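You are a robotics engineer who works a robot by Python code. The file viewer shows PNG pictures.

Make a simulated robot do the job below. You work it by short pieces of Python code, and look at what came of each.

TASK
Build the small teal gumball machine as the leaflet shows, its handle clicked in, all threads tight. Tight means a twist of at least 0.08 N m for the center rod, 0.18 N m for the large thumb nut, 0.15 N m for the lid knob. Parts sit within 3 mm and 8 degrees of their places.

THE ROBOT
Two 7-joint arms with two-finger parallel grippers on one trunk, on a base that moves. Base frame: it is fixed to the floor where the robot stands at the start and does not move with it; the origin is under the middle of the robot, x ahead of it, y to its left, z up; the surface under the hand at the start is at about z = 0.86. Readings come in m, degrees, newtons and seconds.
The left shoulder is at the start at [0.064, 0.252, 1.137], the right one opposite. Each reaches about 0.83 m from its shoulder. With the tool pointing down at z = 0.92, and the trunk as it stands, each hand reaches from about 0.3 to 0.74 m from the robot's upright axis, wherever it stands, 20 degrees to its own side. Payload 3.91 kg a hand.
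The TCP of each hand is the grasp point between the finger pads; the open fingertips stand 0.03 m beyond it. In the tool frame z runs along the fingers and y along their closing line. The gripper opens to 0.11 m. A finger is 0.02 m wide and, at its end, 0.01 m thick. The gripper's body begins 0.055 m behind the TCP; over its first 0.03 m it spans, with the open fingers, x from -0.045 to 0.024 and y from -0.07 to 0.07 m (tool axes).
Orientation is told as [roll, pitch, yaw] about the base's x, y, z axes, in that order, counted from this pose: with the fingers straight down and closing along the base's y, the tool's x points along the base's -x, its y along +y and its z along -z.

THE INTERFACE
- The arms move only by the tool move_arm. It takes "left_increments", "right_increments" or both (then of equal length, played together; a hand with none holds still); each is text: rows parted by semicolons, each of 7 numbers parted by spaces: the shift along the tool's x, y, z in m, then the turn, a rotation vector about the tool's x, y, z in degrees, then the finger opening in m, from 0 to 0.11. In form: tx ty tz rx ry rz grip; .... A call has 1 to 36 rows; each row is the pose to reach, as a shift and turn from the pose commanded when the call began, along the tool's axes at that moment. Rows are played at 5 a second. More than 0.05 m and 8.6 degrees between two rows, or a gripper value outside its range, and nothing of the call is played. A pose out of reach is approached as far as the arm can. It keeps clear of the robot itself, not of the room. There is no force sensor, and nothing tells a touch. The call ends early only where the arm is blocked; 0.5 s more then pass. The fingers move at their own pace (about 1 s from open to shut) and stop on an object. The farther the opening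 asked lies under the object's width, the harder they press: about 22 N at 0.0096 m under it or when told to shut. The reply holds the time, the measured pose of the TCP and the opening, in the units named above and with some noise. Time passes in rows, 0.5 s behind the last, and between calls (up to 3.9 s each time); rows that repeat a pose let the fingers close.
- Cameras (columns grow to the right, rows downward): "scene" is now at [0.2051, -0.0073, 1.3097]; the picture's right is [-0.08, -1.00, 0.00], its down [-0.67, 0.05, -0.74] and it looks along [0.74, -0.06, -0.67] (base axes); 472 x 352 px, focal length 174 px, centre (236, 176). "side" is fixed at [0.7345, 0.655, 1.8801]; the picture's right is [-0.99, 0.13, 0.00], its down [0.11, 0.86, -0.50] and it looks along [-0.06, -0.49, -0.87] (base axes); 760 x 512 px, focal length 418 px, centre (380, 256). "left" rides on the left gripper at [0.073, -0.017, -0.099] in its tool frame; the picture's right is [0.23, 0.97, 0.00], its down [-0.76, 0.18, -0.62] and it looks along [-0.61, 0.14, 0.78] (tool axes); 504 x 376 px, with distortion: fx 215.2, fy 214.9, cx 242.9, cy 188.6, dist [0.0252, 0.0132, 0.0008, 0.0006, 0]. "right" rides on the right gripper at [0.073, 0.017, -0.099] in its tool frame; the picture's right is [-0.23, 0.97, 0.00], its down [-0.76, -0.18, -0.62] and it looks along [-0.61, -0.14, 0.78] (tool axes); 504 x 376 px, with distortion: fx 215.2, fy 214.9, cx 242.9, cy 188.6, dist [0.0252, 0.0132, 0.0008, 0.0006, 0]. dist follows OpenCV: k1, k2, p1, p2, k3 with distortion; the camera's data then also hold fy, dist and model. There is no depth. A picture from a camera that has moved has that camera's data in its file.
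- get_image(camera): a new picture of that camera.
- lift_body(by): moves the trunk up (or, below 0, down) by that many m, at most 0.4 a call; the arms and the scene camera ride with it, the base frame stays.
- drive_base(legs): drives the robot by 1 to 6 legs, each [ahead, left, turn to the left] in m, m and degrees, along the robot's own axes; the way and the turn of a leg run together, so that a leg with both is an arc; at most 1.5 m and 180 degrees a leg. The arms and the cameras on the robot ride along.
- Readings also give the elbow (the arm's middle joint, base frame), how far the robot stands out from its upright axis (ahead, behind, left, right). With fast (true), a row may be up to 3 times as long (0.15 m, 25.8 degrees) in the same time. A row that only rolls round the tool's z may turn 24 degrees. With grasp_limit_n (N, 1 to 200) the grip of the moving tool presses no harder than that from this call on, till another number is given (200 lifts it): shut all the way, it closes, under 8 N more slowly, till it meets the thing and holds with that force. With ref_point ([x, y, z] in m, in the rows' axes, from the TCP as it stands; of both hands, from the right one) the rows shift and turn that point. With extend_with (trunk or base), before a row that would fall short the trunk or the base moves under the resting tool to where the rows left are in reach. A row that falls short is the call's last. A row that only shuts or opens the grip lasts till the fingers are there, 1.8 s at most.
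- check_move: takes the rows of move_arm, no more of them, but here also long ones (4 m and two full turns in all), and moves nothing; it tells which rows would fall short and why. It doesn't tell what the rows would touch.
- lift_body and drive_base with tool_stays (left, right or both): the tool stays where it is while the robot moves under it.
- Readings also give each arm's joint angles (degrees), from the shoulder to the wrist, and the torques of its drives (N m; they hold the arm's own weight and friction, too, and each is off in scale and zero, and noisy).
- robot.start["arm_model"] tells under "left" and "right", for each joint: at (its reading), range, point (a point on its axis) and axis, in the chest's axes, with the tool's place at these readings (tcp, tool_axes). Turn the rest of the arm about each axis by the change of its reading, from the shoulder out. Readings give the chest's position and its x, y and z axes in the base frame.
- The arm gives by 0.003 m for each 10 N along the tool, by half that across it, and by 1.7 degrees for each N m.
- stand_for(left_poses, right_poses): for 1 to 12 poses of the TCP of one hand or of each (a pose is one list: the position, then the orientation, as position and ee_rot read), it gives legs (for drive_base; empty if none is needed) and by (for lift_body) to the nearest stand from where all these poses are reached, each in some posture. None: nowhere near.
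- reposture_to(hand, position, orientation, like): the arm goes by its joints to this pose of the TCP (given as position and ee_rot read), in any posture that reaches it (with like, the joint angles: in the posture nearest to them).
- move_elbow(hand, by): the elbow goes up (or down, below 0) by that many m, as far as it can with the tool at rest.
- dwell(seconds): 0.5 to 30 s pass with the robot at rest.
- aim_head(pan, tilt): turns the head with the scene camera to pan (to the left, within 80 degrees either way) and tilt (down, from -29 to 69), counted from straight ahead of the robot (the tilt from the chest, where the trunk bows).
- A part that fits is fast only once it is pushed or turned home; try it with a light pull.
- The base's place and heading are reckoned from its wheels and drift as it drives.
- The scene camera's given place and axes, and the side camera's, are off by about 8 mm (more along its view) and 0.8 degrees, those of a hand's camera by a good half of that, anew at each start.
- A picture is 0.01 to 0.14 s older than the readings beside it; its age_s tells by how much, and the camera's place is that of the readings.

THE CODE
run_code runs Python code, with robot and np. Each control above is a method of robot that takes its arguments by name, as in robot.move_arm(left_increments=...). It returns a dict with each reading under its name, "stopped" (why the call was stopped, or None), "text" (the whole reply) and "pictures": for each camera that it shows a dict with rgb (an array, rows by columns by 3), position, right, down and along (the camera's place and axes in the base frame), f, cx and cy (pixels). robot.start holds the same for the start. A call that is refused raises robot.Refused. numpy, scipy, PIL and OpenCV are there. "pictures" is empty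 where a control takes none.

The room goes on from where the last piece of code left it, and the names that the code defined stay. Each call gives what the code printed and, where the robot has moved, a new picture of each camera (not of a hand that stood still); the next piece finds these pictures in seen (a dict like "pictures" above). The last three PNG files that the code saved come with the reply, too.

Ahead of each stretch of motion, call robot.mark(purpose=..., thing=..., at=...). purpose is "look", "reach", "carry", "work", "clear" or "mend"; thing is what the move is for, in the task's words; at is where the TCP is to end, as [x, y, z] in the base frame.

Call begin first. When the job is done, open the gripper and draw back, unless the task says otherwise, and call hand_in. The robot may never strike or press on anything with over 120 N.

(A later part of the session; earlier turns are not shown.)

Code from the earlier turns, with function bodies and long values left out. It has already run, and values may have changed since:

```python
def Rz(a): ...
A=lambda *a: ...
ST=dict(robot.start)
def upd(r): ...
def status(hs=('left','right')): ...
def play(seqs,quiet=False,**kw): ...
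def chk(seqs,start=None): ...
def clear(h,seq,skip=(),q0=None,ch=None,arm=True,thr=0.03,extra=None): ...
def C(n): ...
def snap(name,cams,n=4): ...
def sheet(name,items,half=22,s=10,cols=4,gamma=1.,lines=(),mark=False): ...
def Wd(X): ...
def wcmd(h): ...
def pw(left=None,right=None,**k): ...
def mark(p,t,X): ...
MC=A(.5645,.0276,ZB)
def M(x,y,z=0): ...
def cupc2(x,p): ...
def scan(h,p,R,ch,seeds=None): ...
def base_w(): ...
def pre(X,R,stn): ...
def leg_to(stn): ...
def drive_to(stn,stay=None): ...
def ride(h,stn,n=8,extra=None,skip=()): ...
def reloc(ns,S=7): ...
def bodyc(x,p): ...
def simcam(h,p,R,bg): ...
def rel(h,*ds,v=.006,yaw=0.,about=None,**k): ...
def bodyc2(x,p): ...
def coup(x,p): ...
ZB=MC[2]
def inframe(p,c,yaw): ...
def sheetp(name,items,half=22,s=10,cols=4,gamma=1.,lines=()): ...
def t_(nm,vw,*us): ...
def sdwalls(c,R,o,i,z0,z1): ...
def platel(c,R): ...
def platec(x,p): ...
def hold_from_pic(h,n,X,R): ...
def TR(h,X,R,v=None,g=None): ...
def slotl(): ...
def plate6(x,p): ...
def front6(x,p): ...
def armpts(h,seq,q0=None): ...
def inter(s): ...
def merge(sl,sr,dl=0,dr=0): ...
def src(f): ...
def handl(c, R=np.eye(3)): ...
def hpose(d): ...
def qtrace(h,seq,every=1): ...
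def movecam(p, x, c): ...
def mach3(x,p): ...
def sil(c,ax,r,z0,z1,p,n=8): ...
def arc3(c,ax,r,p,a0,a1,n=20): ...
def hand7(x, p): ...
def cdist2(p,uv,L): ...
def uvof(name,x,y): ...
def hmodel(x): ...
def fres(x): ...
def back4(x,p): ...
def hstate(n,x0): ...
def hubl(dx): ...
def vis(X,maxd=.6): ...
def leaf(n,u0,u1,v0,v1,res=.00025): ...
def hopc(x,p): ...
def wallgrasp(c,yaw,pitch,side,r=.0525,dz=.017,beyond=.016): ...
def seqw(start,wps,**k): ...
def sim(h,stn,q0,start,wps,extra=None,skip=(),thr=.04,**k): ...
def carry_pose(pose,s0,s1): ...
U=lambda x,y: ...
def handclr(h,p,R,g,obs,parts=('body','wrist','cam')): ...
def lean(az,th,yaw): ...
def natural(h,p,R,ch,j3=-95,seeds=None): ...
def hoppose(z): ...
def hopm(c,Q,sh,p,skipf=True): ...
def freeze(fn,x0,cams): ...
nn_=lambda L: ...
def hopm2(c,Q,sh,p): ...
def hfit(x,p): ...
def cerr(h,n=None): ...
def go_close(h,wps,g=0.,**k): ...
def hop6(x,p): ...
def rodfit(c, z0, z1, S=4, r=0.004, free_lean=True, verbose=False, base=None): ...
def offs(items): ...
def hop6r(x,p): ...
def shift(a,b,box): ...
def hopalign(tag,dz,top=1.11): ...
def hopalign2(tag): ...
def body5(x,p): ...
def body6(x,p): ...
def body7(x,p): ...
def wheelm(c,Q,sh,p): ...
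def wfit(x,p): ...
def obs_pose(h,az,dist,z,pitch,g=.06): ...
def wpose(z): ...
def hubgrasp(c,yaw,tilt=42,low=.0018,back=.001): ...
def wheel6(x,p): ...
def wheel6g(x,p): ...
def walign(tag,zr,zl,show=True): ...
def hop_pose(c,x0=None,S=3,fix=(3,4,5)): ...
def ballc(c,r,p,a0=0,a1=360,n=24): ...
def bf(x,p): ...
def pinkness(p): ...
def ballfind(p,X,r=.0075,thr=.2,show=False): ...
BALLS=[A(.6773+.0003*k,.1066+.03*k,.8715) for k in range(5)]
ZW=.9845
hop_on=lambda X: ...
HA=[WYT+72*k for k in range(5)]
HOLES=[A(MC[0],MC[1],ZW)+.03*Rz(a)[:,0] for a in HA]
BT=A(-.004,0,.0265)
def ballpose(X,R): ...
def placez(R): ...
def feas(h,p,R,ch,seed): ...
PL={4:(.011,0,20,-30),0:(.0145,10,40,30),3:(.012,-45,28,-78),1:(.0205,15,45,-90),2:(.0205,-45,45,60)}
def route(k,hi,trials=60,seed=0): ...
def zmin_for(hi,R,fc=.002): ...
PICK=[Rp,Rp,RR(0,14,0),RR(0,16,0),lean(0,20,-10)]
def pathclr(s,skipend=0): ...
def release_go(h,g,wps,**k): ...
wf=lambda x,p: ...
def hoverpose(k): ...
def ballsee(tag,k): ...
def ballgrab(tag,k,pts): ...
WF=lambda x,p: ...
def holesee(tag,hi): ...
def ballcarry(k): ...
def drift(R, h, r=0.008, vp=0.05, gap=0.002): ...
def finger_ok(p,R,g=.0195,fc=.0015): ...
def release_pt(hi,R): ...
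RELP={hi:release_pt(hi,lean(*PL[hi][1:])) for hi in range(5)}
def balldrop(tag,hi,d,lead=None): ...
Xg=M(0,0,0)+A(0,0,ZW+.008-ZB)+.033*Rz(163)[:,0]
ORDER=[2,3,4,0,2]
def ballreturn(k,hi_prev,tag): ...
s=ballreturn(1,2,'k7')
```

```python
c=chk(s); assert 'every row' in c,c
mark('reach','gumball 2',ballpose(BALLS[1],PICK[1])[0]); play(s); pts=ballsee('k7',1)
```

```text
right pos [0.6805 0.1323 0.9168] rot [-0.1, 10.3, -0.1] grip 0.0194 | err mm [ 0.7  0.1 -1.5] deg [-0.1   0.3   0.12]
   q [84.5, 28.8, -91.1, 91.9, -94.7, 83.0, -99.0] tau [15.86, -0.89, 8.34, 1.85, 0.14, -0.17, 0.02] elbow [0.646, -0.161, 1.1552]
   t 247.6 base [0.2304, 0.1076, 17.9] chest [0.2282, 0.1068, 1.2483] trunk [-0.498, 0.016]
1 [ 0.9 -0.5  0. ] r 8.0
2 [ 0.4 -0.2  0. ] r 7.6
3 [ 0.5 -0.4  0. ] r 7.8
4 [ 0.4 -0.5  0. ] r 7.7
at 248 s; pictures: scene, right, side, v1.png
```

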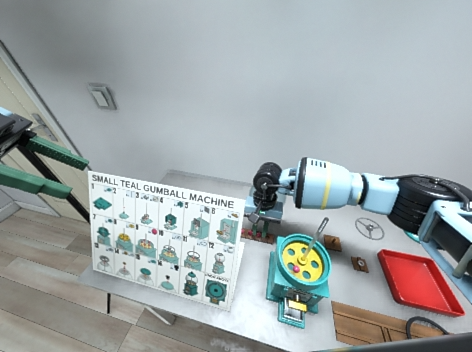

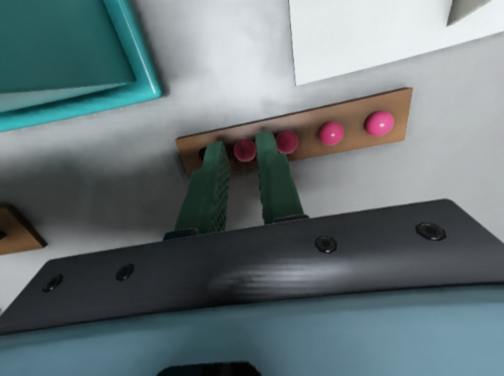

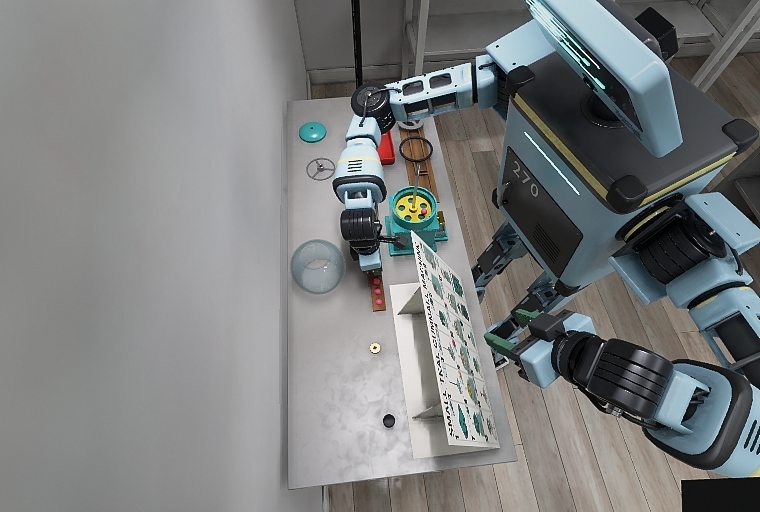

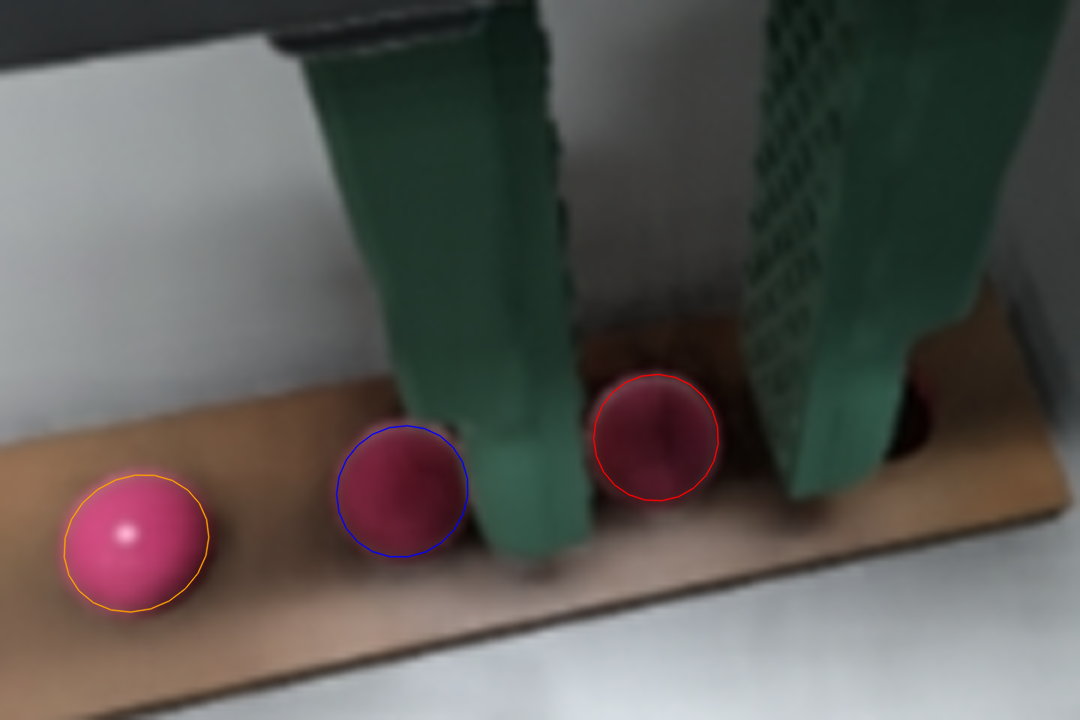

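```python
bt=ballgrab('k7',1,pts)
assert .012<ST['right_grip_width']<.017 and np.linalg.norm(bt-BT)<.002
ballcarry(1); d=holesee('k8',3)
```

```text
move [  1.1  -0.3 -18.1]
right pos [0.6815 0.1322 0.8988] rot [0.1, 9.8, 0.0] grip 0.0146 | err mm [ 0.5  0.3 -1.4] deg [ 0.1  -0.2   0.18]
   q [83.0, 28.5, -91.9, 90.8, -96.4, 81.2, -99.6] tau [15.87, 0.11, 8.07, 1.81, 0.12, 0.03, 0.03] elbow [0.6404, -0.1624, 1.148]
   t 249.7 base [0.2304, 0.1076, 17.9] chest [0.2282, 0.1068, 1.2483] trunk [-0.498, 0.016]
ball in tool [-4.  -0.1 27.8]
right 16 rows; near: {'finger-rod': (11, 15), 'cam-rod': (19, 15), 'finger-hopper': (20, 13)} q [ 88.  70. -80. 132. -71.  76. -25.]
right pos [ 0.5746 -0.0113  1.0511] rot [-16.5, 23.1, -81.6] grip 0.0146 | err mm [ 0.6 -0.1 -1.9] deg [-0.13  0.31  0.07]
   q [88.9, 69.8, -81.5, 131.5, -71.3, 75.2, -25.5] tau [9.53, 1.92, 7.78, 1.33, 0.36, -0.31, 0.06] elbow [0.5532, -0.3694, 1.2162]
   t 253.3 base [0.2304, 0.1076, 17.9] chest [0.2283, 0.1068, 1.2482] trunk [-0.498, 0.016]
[ 0.5642  0.0281  0.9768 -0.6     0.      0.    ] n 119 med 0.1
[ 0.5648  0.028   0.9853 54.8406  0.      0.    ] n 107 med 0.33
hole - ball mm [  0.7  -0.9 -42.3]
at 253 s; pictures: scene, right, side, v1.png
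```

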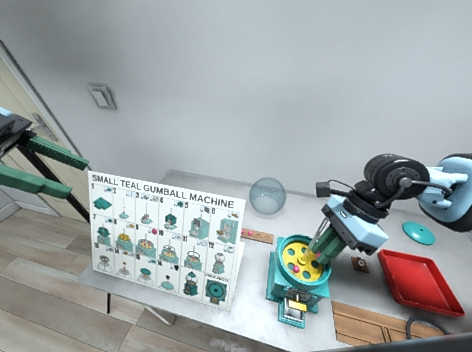

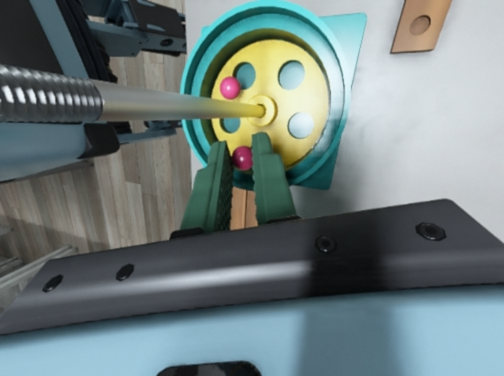

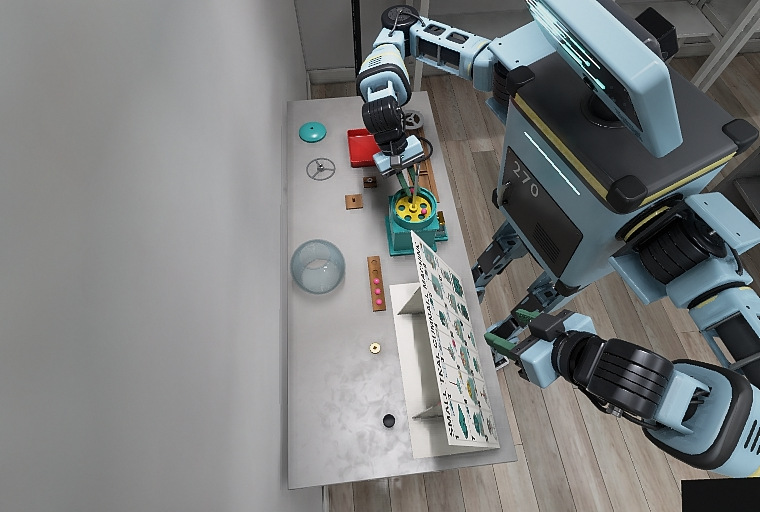

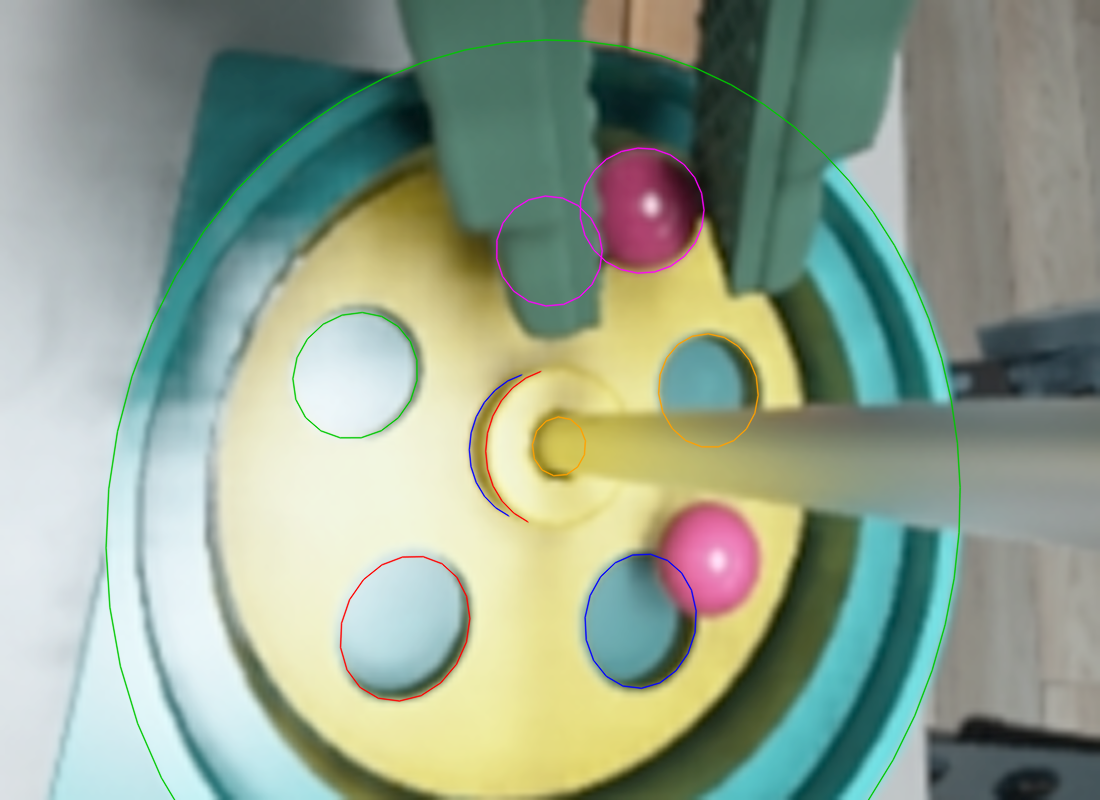

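```python
balldrop('k9',3,d)
```

```text
move [  0.8  -0.9 -29.3]
right pos [ 0.5744 -0.0123  1.0228] rot [-16.4, 23.0, -81.4] grip 0.0196 | err mm [-0.4 -0.2 -0.9] deg [-0.22  0.2   0.23]
   q [85.3, 69.6, -83.3, 130.6, -75.2, 72.6, -27.4] tau [9.66, 2.11, 7.54, 1.46, 0.35, -0.36, 0.05] elbow [0.549, -0.3692, 1.205]
   t 255.4 base [0.2304, 0.1076, 17.9] chest [0.2283, 0.1068, 1.2482] trunk [-0.498, 0.016]
at 255 s; pictures: scene, right, side, v1.png, v2.png
```

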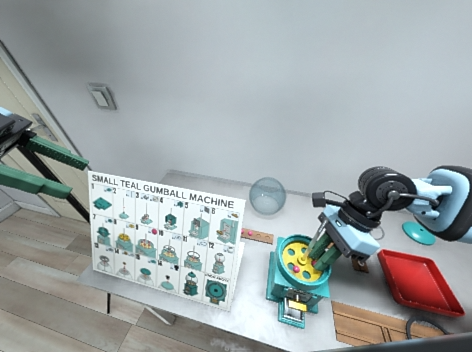

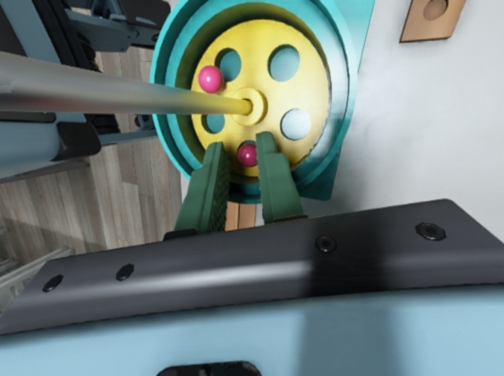

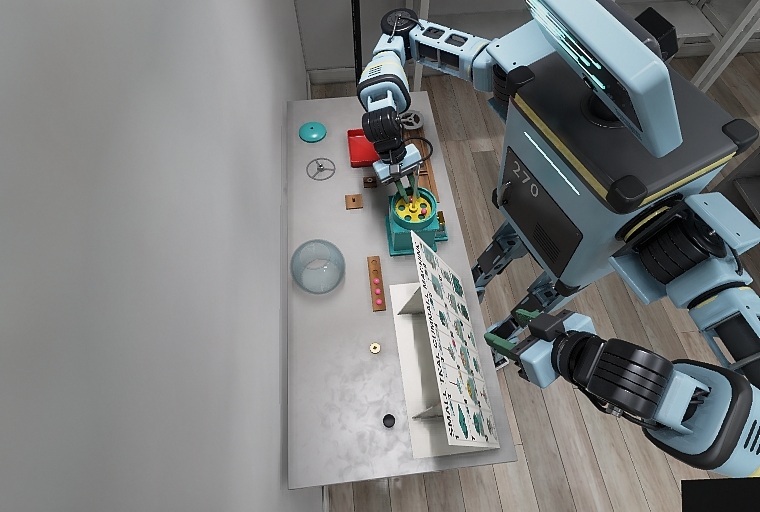

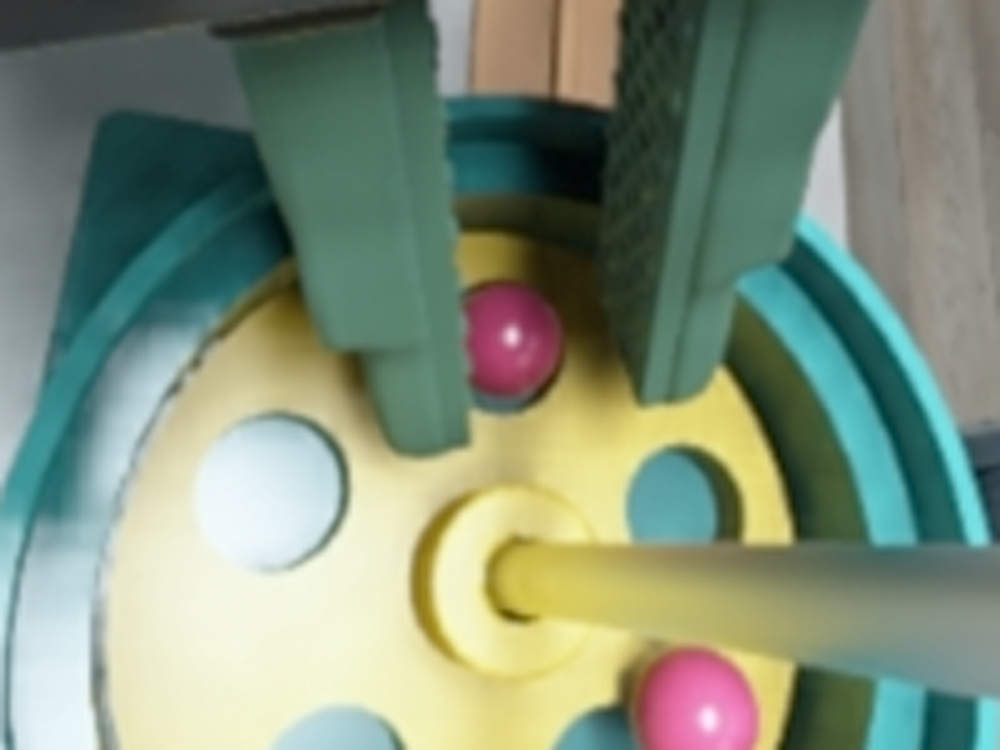

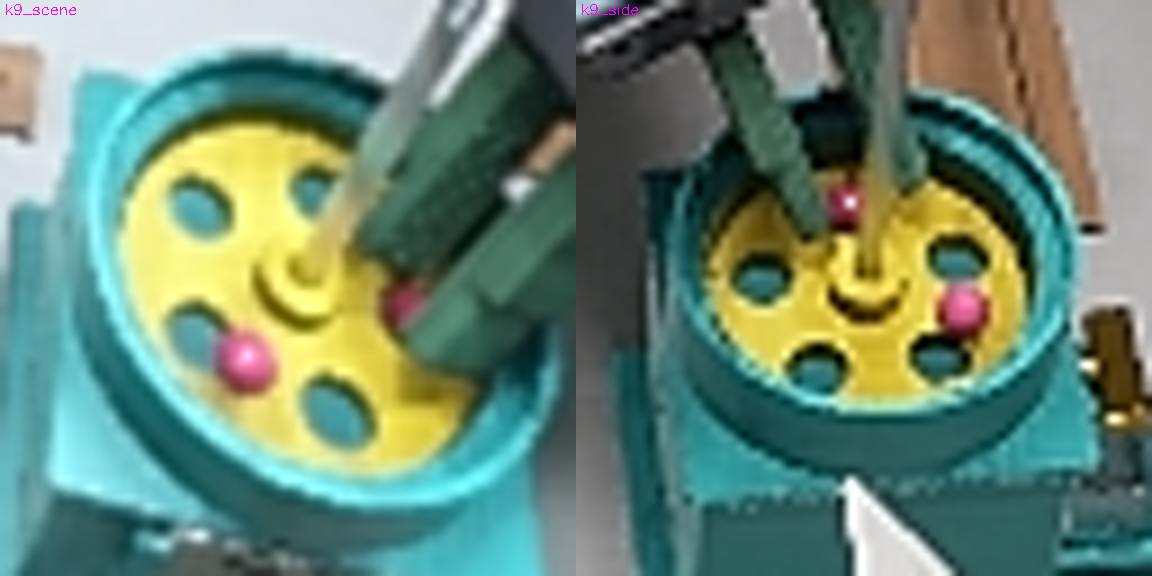

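```python
s=ballreturn(2,3,'k10'); c=chk(s); assert 'every row' in c,c
print(pathclr([(Wd(a),b_,g) for a,b_,g in s['right'][2:-3]]))
mark('reach','gumball 3',ballpose(BALLS[2],PICK[2])[0]); play(s); pts=ballsee('k10',2)
```

```text
return clr 16
right 16 rows; near: {'finger-hopper': (4, 0), 'finger-wheel': (8, 0), 'finger-rod': (12, 0), 'cam-rod': (18, 0)} q [  84.   23.  -90.   84.  -91.   85. -102.]
0.014772777482388016
right pos [0.6824 0.1637 0.9168] rot [-0.2, 14.2, -0.3] grip 0.0196 | err mm [ 0.3  1.5 -1.4] deg [-0.19  0.2  -0.05]
   q [84.3, 22.8, -90.5, 83.2, -90.5, 84.3, -102.0] tau [16.72, -0.85, 8.17, 1.91, 0.17, -0.11, 0.05] elbow [0.6464, -0.1315, 1.1531]
   t 259.0 base [0.2304, 0.1076, 17.9] chest [0.2279, 0.1066, 1.2487] trunk [-0.498, 0.016]
2 [ 0.6 -0.2  0. ] r 8.2
3 [ 0.3 -0.   0. ] r 7.9
4 [ 0.3 -0.2  0. ] r 7.8
at 259 s; pictures: scene, right, side, v1.png
```

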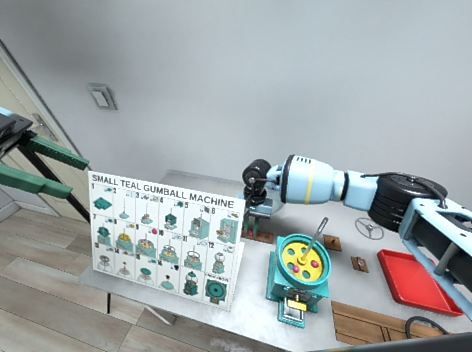

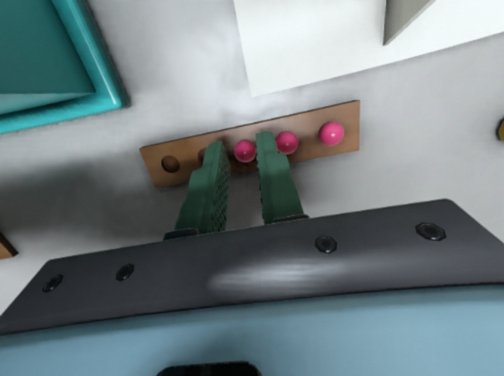

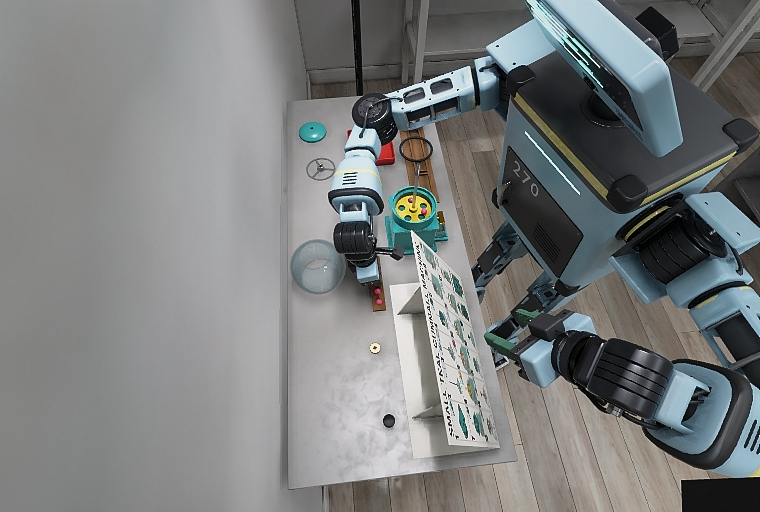

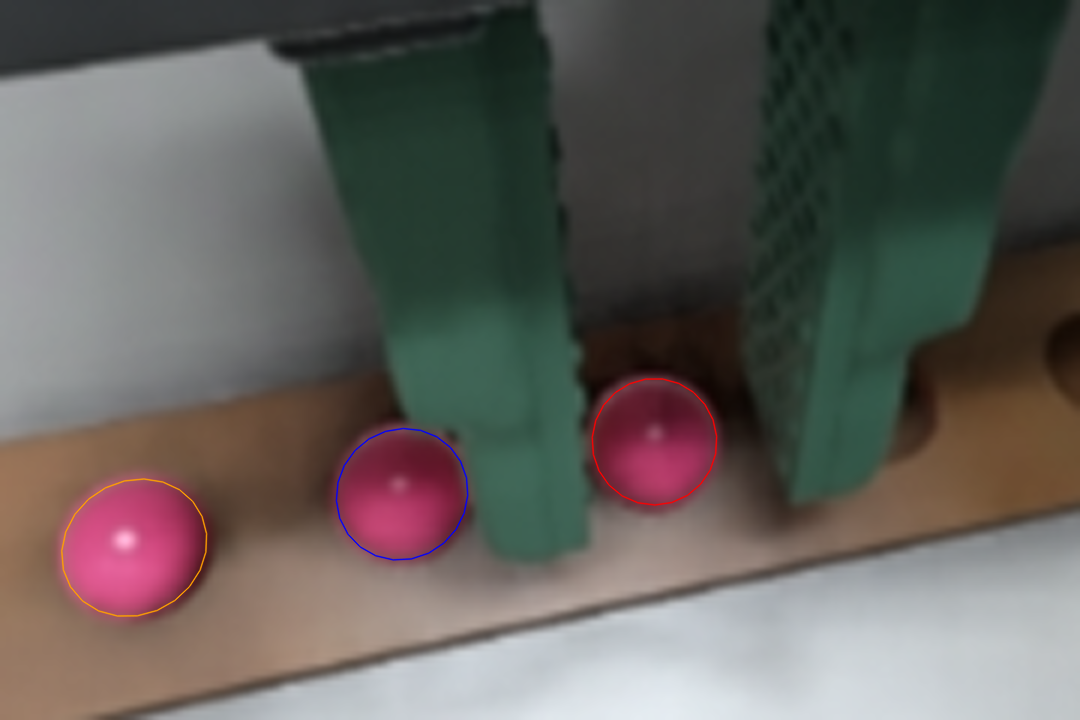

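```python
bt=ballgrab('k10',2,pts)
assert .012<ST['right_grip_width']<.017 and np.linalg.norm(bt-BT)<.0025
ballcarry(2); d=holesee('k11',4)
```

```text
move [  0.3  -0.2 -18. ]
right pos [0.6817 0.1627 0.8994] rot [0.0, 14.2, -0.2] grip 0.0144 | err mm [-0.7  0.7 -0.8] deg [ 0.   0.2 -0. ]
   q [82.9, 22.5, -91.1, 81.9, -91.7, 82.7, -103.0] tau [15.74, 0.17, 7.11, 1.65, 0.05, 0.12, 0.05] elbow [0.6435, -0.1259, 1.1466]
   t 261.0 base [0.2304, 0.1076, 17.9] chest [0.2276, 0.1067, 1.2487] trunk [-0.498, 0.016]
ball in tool [-4.8 -0.1 26.7]
right 14 rows; near: {'finger-rod': (11, 13), 'finger-hopper': (15, 12)} q [ 93.  52. -83. 120. -74.  94. -62.]
right pos [0.5997 0.0167 1.0529] rot [-10.7, 17.3, -31.7] grip 0.0145 | err mm [-0.7  0.4 -1.2] deg [-0.28  0.25  0.18]
   q [93.0, 51.8, -82.9, 120.6, -73.9, 94.3, -62.2] tau [12.34, 0.78, 8.19, 1.07, 0.33, -0.22, 0.1] elbow [0.6156, -0.2884, 1.2182]
   t 264.3 base [0.2304, 0.1076, 17.9] chest [0.2281, 0.1067, 1.2485] trunk [-0.498, 0.016]
[ 0.564   0.026   0.9775 -0.6     0.      0.    ] n 106 med 0.18
[ 0.5644  0.0257  0.986  54.1442  0.      0.    ] n 108 med 0.42
hole - ball mm [  1.2  -0.  -41.8]
at 264 s; pictures: scene, right, side, v1.png
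```

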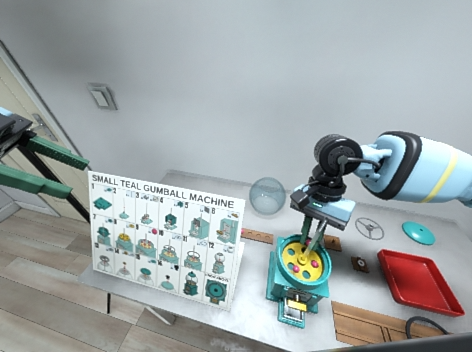

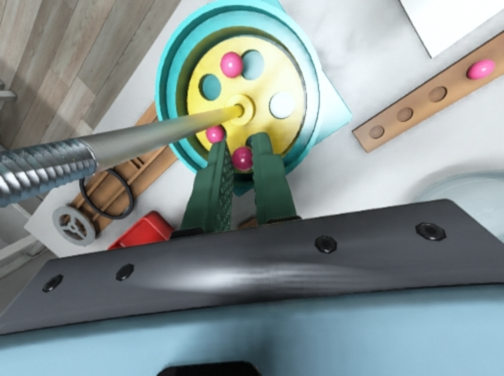

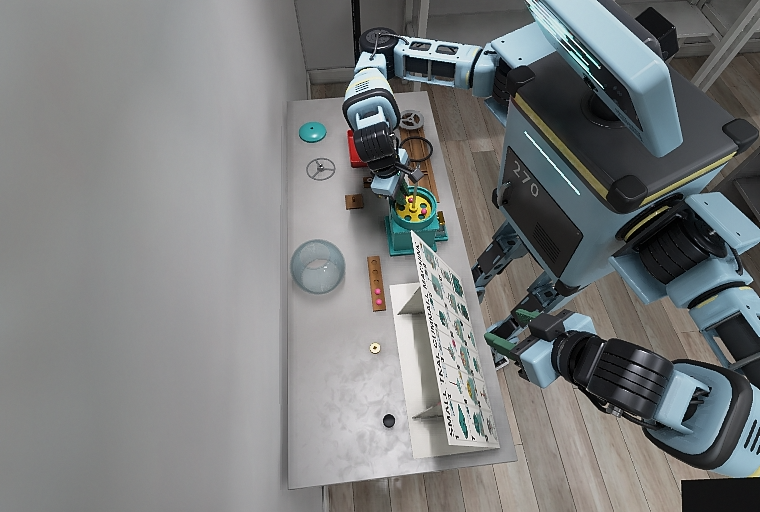

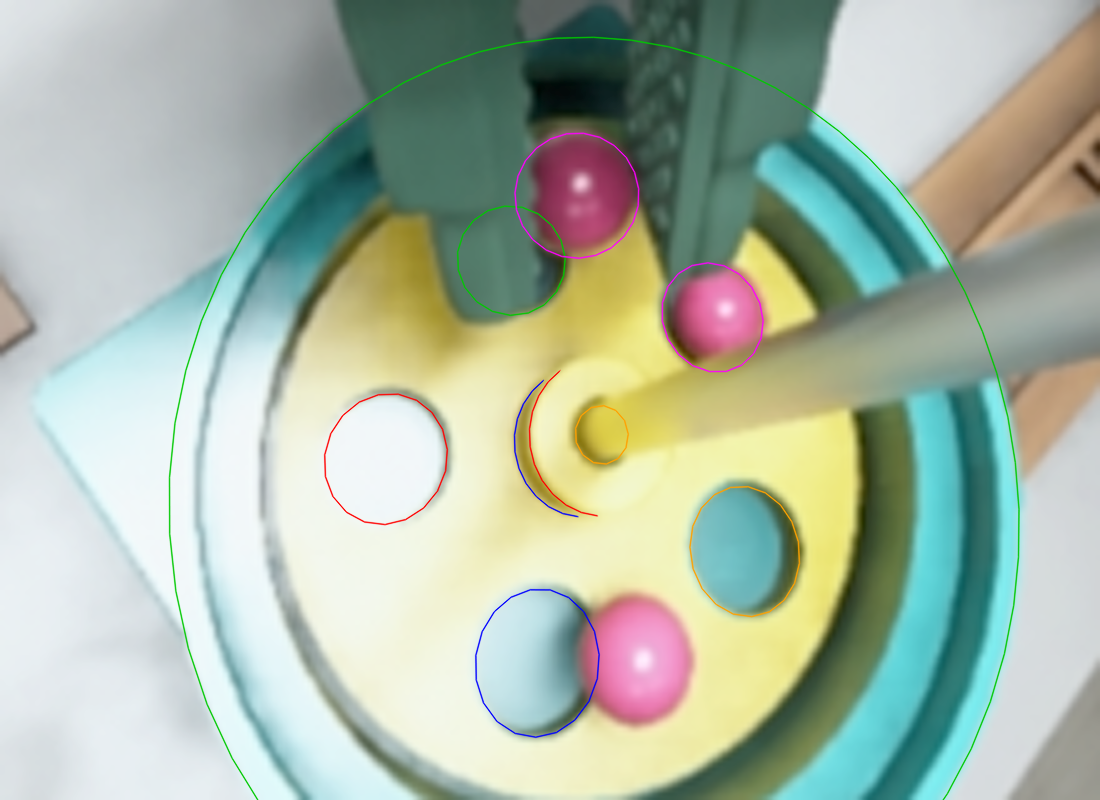

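```python
d=d-wcmd('right')[1]@A(bt[0]-BT[0],0,0)
balldrop('k12',4,d,lead=A(0,0,.0115))
```

```text
move [  0.5   0.4 -30.1]
right pos [0.6015 0.0159 1.0239] rot [-10.6, 17.3, -31.7] grip 0.0199 | err mm [ 0.6 -0.8 -0.1] deg [-0.2   0.2   0.15]
   q [91.0, 51.7, -86.0, 119.9, -77.4, 91.3, -63.7] tau [12.35, 0.39, 7.89, 1.17, 0.33, -0.11, 0.06] elbow [0.6143, -0.2852, 1.2081]
   t 266.3 base [0.2304, 0.1076, 17.9] chest [0.2283, 0.1067, 1.2483] trunk [-0.498, 0.016]
at 266 s; pictures: scene, right, side, v1.png, v2.png
```

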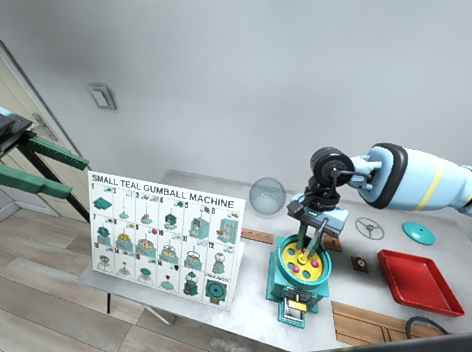

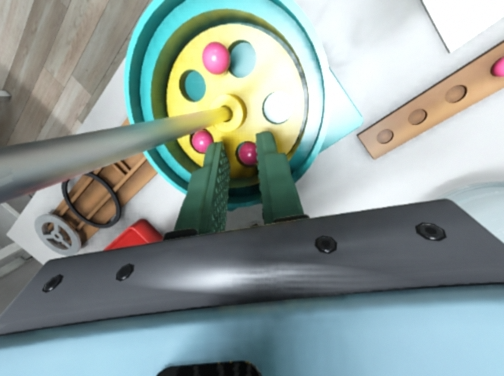

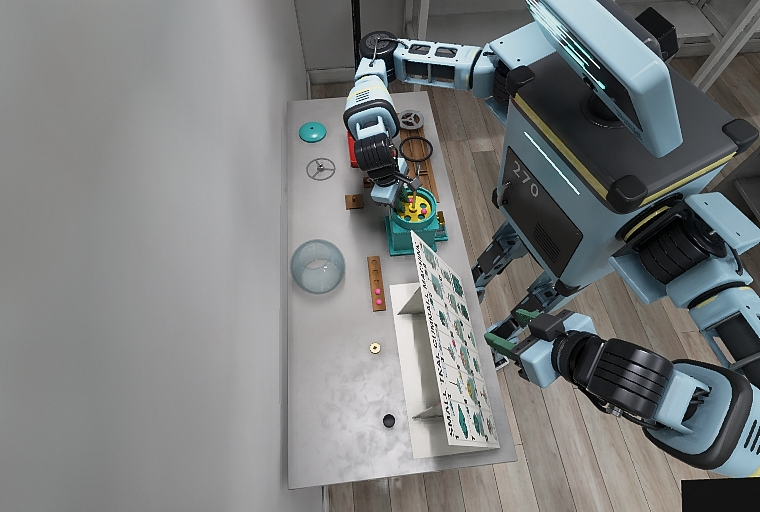

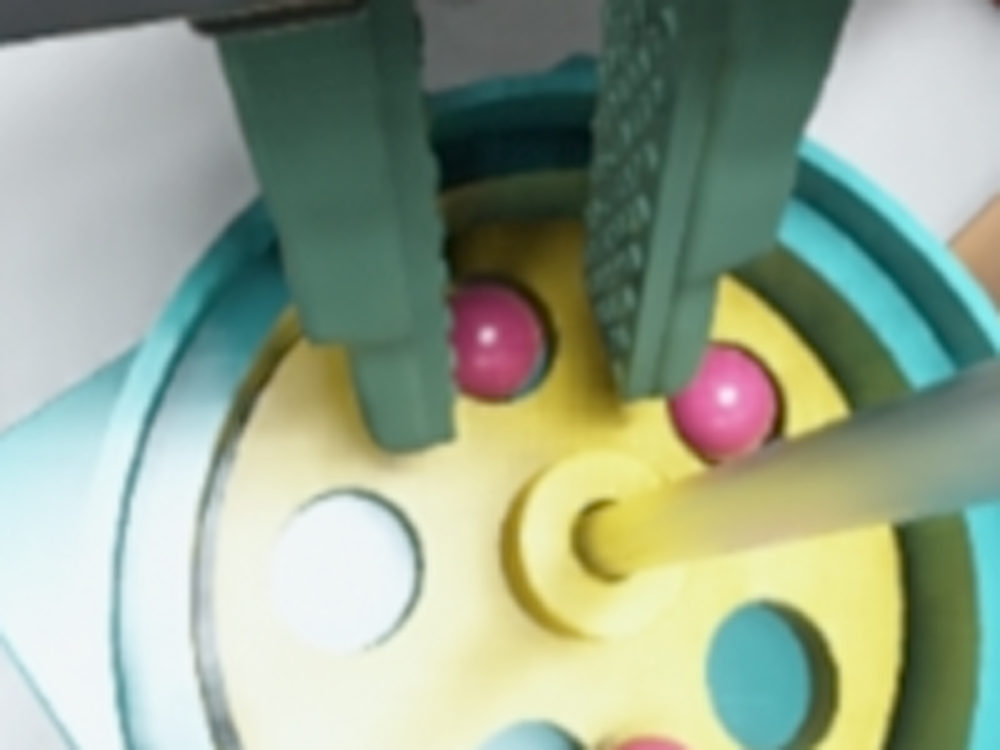

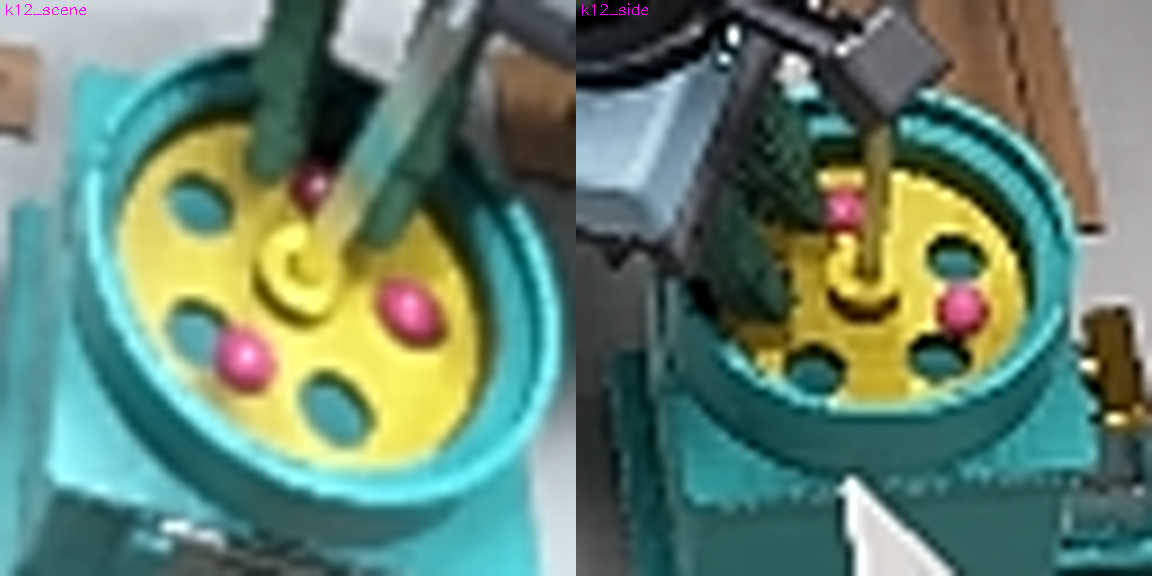

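```python
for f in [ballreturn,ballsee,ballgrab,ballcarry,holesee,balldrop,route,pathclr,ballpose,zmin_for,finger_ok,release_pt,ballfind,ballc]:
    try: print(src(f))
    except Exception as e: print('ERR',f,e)
print(PL); print(RELP); print(ORDER); print(HOLES); print(HA); print(BT)
status()
```

```text
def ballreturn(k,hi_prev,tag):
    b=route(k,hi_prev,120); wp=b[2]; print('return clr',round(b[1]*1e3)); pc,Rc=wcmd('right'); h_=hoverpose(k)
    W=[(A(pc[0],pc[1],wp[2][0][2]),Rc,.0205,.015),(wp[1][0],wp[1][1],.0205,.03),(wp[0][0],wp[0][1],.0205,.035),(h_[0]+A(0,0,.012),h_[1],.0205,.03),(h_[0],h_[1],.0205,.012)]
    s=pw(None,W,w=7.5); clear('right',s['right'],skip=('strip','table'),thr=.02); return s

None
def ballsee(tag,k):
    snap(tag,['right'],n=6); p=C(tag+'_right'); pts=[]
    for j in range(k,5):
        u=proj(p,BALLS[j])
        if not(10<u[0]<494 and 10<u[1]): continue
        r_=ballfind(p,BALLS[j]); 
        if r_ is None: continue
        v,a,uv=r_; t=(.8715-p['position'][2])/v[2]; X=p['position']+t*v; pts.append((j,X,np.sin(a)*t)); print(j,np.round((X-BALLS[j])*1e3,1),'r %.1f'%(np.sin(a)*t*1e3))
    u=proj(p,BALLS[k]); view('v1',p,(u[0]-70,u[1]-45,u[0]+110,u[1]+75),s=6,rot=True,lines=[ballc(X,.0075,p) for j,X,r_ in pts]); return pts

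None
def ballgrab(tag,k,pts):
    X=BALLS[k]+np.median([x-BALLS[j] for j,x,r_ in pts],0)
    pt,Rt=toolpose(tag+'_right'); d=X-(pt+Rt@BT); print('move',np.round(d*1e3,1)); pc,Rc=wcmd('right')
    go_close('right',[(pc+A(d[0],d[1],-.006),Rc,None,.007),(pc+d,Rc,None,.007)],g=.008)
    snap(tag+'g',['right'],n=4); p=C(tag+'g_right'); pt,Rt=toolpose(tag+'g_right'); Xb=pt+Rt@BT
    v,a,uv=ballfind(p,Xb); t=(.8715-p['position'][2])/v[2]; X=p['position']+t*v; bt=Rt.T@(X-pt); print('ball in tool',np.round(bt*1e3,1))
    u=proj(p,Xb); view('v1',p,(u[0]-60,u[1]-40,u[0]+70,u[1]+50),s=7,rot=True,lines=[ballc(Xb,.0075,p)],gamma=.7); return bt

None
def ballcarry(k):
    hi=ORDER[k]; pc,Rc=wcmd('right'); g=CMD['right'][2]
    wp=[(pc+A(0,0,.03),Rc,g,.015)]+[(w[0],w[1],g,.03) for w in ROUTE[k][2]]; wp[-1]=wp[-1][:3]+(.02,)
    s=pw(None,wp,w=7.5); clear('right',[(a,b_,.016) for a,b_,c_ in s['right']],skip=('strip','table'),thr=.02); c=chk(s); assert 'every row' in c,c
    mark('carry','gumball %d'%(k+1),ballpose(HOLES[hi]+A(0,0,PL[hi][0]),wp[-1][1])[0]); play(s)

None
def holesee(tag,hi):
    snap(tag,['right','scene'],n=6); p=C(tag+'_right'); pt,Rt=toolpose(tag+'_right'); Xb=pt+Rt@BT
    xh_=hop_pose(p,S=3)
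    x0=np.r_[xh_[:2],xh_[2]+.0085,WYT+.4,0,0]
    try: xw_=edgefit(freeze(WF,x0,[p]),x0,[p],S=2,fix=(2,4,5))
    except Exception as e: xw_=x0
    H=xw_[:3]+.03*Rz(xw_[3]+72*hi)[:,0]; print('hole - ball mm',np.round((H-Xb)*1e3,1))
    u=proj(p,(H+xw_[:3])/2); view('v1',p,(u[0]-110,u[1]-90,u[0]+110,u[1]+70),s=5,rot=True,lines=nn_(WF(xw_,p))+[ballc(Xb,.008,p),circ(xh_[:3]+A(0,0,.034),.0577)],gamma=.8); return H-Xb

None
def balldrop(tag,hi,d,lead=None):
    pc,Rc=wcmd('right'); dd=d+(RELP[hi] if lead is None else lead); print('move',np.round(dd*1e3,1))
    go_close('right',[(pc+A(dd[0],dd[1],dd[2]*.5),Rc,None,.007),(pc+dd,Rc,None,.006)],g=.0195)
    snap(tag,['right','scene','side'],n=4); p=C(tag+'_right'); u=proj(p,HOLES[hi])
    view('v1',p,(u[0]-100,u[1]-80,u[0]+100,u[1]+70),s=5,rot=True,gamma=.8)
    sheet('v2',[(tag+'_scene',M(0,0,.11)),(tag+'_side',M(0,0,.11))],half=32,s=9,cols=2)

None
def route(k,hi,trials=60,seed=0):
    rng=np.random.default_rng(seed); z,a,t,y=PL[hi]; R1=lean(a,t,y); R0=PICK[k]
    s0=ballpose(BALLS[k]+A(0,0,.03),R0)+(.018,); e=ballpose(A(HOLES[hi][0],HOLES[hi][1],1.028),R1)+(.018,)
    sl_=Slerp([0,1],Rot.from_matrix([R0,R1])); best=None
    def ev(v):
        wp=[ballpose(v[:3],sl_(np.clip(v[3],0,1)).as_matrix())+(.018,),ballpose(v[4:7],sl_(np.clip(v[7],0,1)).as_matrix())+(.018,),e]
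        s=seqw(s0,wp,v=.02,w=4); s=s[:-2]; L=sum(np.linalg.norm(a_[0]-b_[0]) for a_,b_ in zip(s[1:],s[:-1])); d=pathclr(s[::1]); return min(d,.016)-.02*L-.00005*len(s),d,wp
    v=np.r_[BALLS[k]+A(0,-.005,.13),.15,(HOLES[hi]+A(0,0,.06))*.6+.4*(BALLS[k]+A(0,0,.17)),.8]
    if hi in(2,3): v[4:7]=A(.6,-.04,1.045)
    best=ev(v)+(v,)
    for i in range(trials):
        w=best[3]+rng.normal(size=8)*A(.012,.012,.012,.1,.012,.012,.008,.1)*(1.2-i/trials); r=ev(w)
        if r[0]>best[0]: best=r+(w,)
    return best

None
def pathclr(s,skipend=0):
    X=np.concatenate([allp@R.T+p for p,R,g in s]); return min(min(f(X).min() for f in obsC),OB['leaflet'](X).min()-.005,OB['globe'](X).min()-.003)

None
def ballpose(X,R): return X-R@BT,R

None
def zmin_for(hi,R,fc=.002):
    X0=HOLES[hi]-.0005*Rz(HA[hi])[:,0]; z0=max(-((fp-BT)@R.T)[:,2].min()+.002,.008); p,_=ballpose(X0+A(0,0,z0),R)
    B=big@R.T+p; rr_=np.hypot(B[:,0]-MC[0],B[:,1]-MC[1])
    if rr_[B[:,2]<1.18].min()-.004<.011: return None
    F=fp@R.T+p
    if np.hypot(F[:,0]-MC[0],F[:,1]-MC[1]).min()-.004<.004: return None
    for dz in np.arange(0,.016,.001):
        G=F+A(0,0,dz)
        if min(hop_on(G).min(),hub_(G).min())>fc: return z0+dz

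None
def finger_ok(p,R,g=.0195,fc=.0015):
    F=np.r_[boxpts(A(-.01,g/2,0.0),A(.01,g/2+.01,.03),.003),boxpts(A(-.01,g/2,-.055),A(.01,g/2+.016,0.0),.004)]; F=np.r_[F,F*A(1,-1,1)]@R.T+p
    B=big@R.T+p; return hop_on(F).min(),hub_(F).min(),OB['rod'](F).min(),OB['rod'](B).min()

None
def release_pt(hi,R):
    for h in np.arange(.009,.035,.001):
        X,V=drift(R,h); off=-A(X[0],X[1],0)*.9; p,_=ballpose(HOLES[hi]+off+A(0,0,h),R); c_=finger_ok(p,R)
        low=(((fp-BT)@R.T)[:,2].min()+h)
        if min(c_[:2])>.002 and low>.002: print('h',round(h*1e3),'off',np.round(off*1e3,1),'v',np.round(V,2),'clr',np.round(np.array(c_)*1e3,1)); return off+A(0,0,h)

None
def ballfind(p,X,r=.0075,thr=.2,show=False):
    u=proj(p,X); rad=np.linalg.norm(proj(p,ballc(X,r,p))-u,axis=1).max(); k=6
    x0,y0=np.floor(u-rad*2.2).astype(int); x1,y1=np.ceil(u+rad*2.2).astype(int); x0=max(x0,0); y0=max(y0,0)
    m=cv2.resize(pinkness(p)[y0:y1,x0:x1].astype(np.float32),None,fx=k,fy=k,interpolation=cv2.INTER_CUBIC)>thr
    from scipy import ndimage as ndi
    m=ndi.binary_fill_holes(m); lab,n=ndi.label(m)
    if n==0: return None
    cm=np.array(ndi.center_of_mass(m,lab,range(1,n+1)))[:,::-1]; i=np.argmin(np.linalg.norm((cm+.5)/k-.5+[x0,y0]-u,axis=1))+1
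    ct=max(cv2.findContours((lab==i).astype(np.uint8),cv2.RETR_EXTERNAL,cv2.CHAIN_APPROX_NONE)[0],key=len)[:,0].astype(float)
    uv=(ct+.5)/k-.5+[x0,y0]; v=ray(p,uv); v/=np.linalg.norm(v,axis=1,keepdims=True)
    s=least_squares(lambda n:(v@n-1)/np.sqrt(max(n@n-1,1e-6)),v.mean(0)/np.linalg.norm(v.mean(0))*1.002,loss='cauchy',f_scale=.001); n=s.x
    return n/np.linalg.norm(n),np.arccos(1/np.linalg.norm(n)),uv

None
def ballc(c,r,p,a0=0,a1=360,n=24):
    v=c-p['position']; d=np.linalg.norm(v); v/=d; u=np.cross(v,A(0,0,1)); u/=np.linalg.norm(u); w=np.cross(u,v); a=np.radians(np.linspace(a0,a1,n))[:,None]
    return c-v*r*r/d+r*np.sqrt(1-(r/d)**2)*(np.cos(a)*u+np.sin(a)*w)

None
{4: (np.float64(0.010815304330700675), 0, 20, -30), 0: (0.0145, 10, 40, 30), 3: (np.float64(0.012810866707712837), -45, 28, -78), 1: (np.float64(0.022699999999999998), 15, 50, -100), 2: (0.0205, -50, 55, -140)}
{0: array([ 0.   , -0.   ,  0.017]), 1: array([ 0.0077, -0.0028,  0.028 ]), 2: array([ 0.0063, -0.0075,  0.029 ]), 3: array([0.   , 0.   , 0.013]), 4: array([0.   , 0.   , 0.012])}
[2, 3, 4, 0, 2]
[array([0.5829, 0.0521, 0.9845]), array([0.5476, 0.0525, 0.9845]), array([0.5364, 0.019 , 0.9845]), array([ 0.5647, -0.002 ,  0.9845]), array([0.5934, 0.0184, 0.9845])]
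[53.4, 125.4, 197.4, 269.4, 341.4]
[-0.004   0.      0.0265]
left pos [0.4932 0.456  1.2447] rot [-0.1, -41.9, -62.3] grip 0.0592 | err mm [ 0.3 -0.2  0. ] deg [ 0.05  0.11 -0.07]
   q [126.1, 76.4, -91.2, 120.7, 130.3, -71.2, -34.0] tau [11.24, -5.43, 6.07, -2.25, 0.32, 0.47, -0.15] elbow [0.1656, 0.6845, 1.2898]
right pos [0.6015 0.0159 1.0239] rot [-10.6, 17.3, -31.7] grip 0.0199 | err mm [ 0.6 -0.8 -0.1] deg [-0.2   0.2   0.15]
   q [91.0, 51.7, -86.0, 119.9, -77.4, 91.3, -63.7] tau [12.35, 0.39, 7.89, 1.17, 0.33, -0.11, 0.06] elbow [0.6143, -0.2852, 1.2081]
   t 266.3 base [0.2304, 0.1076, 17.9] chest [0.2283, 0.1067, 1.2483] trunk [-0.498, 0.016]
at 266 s; pictures: none, as the robot has not moved
```

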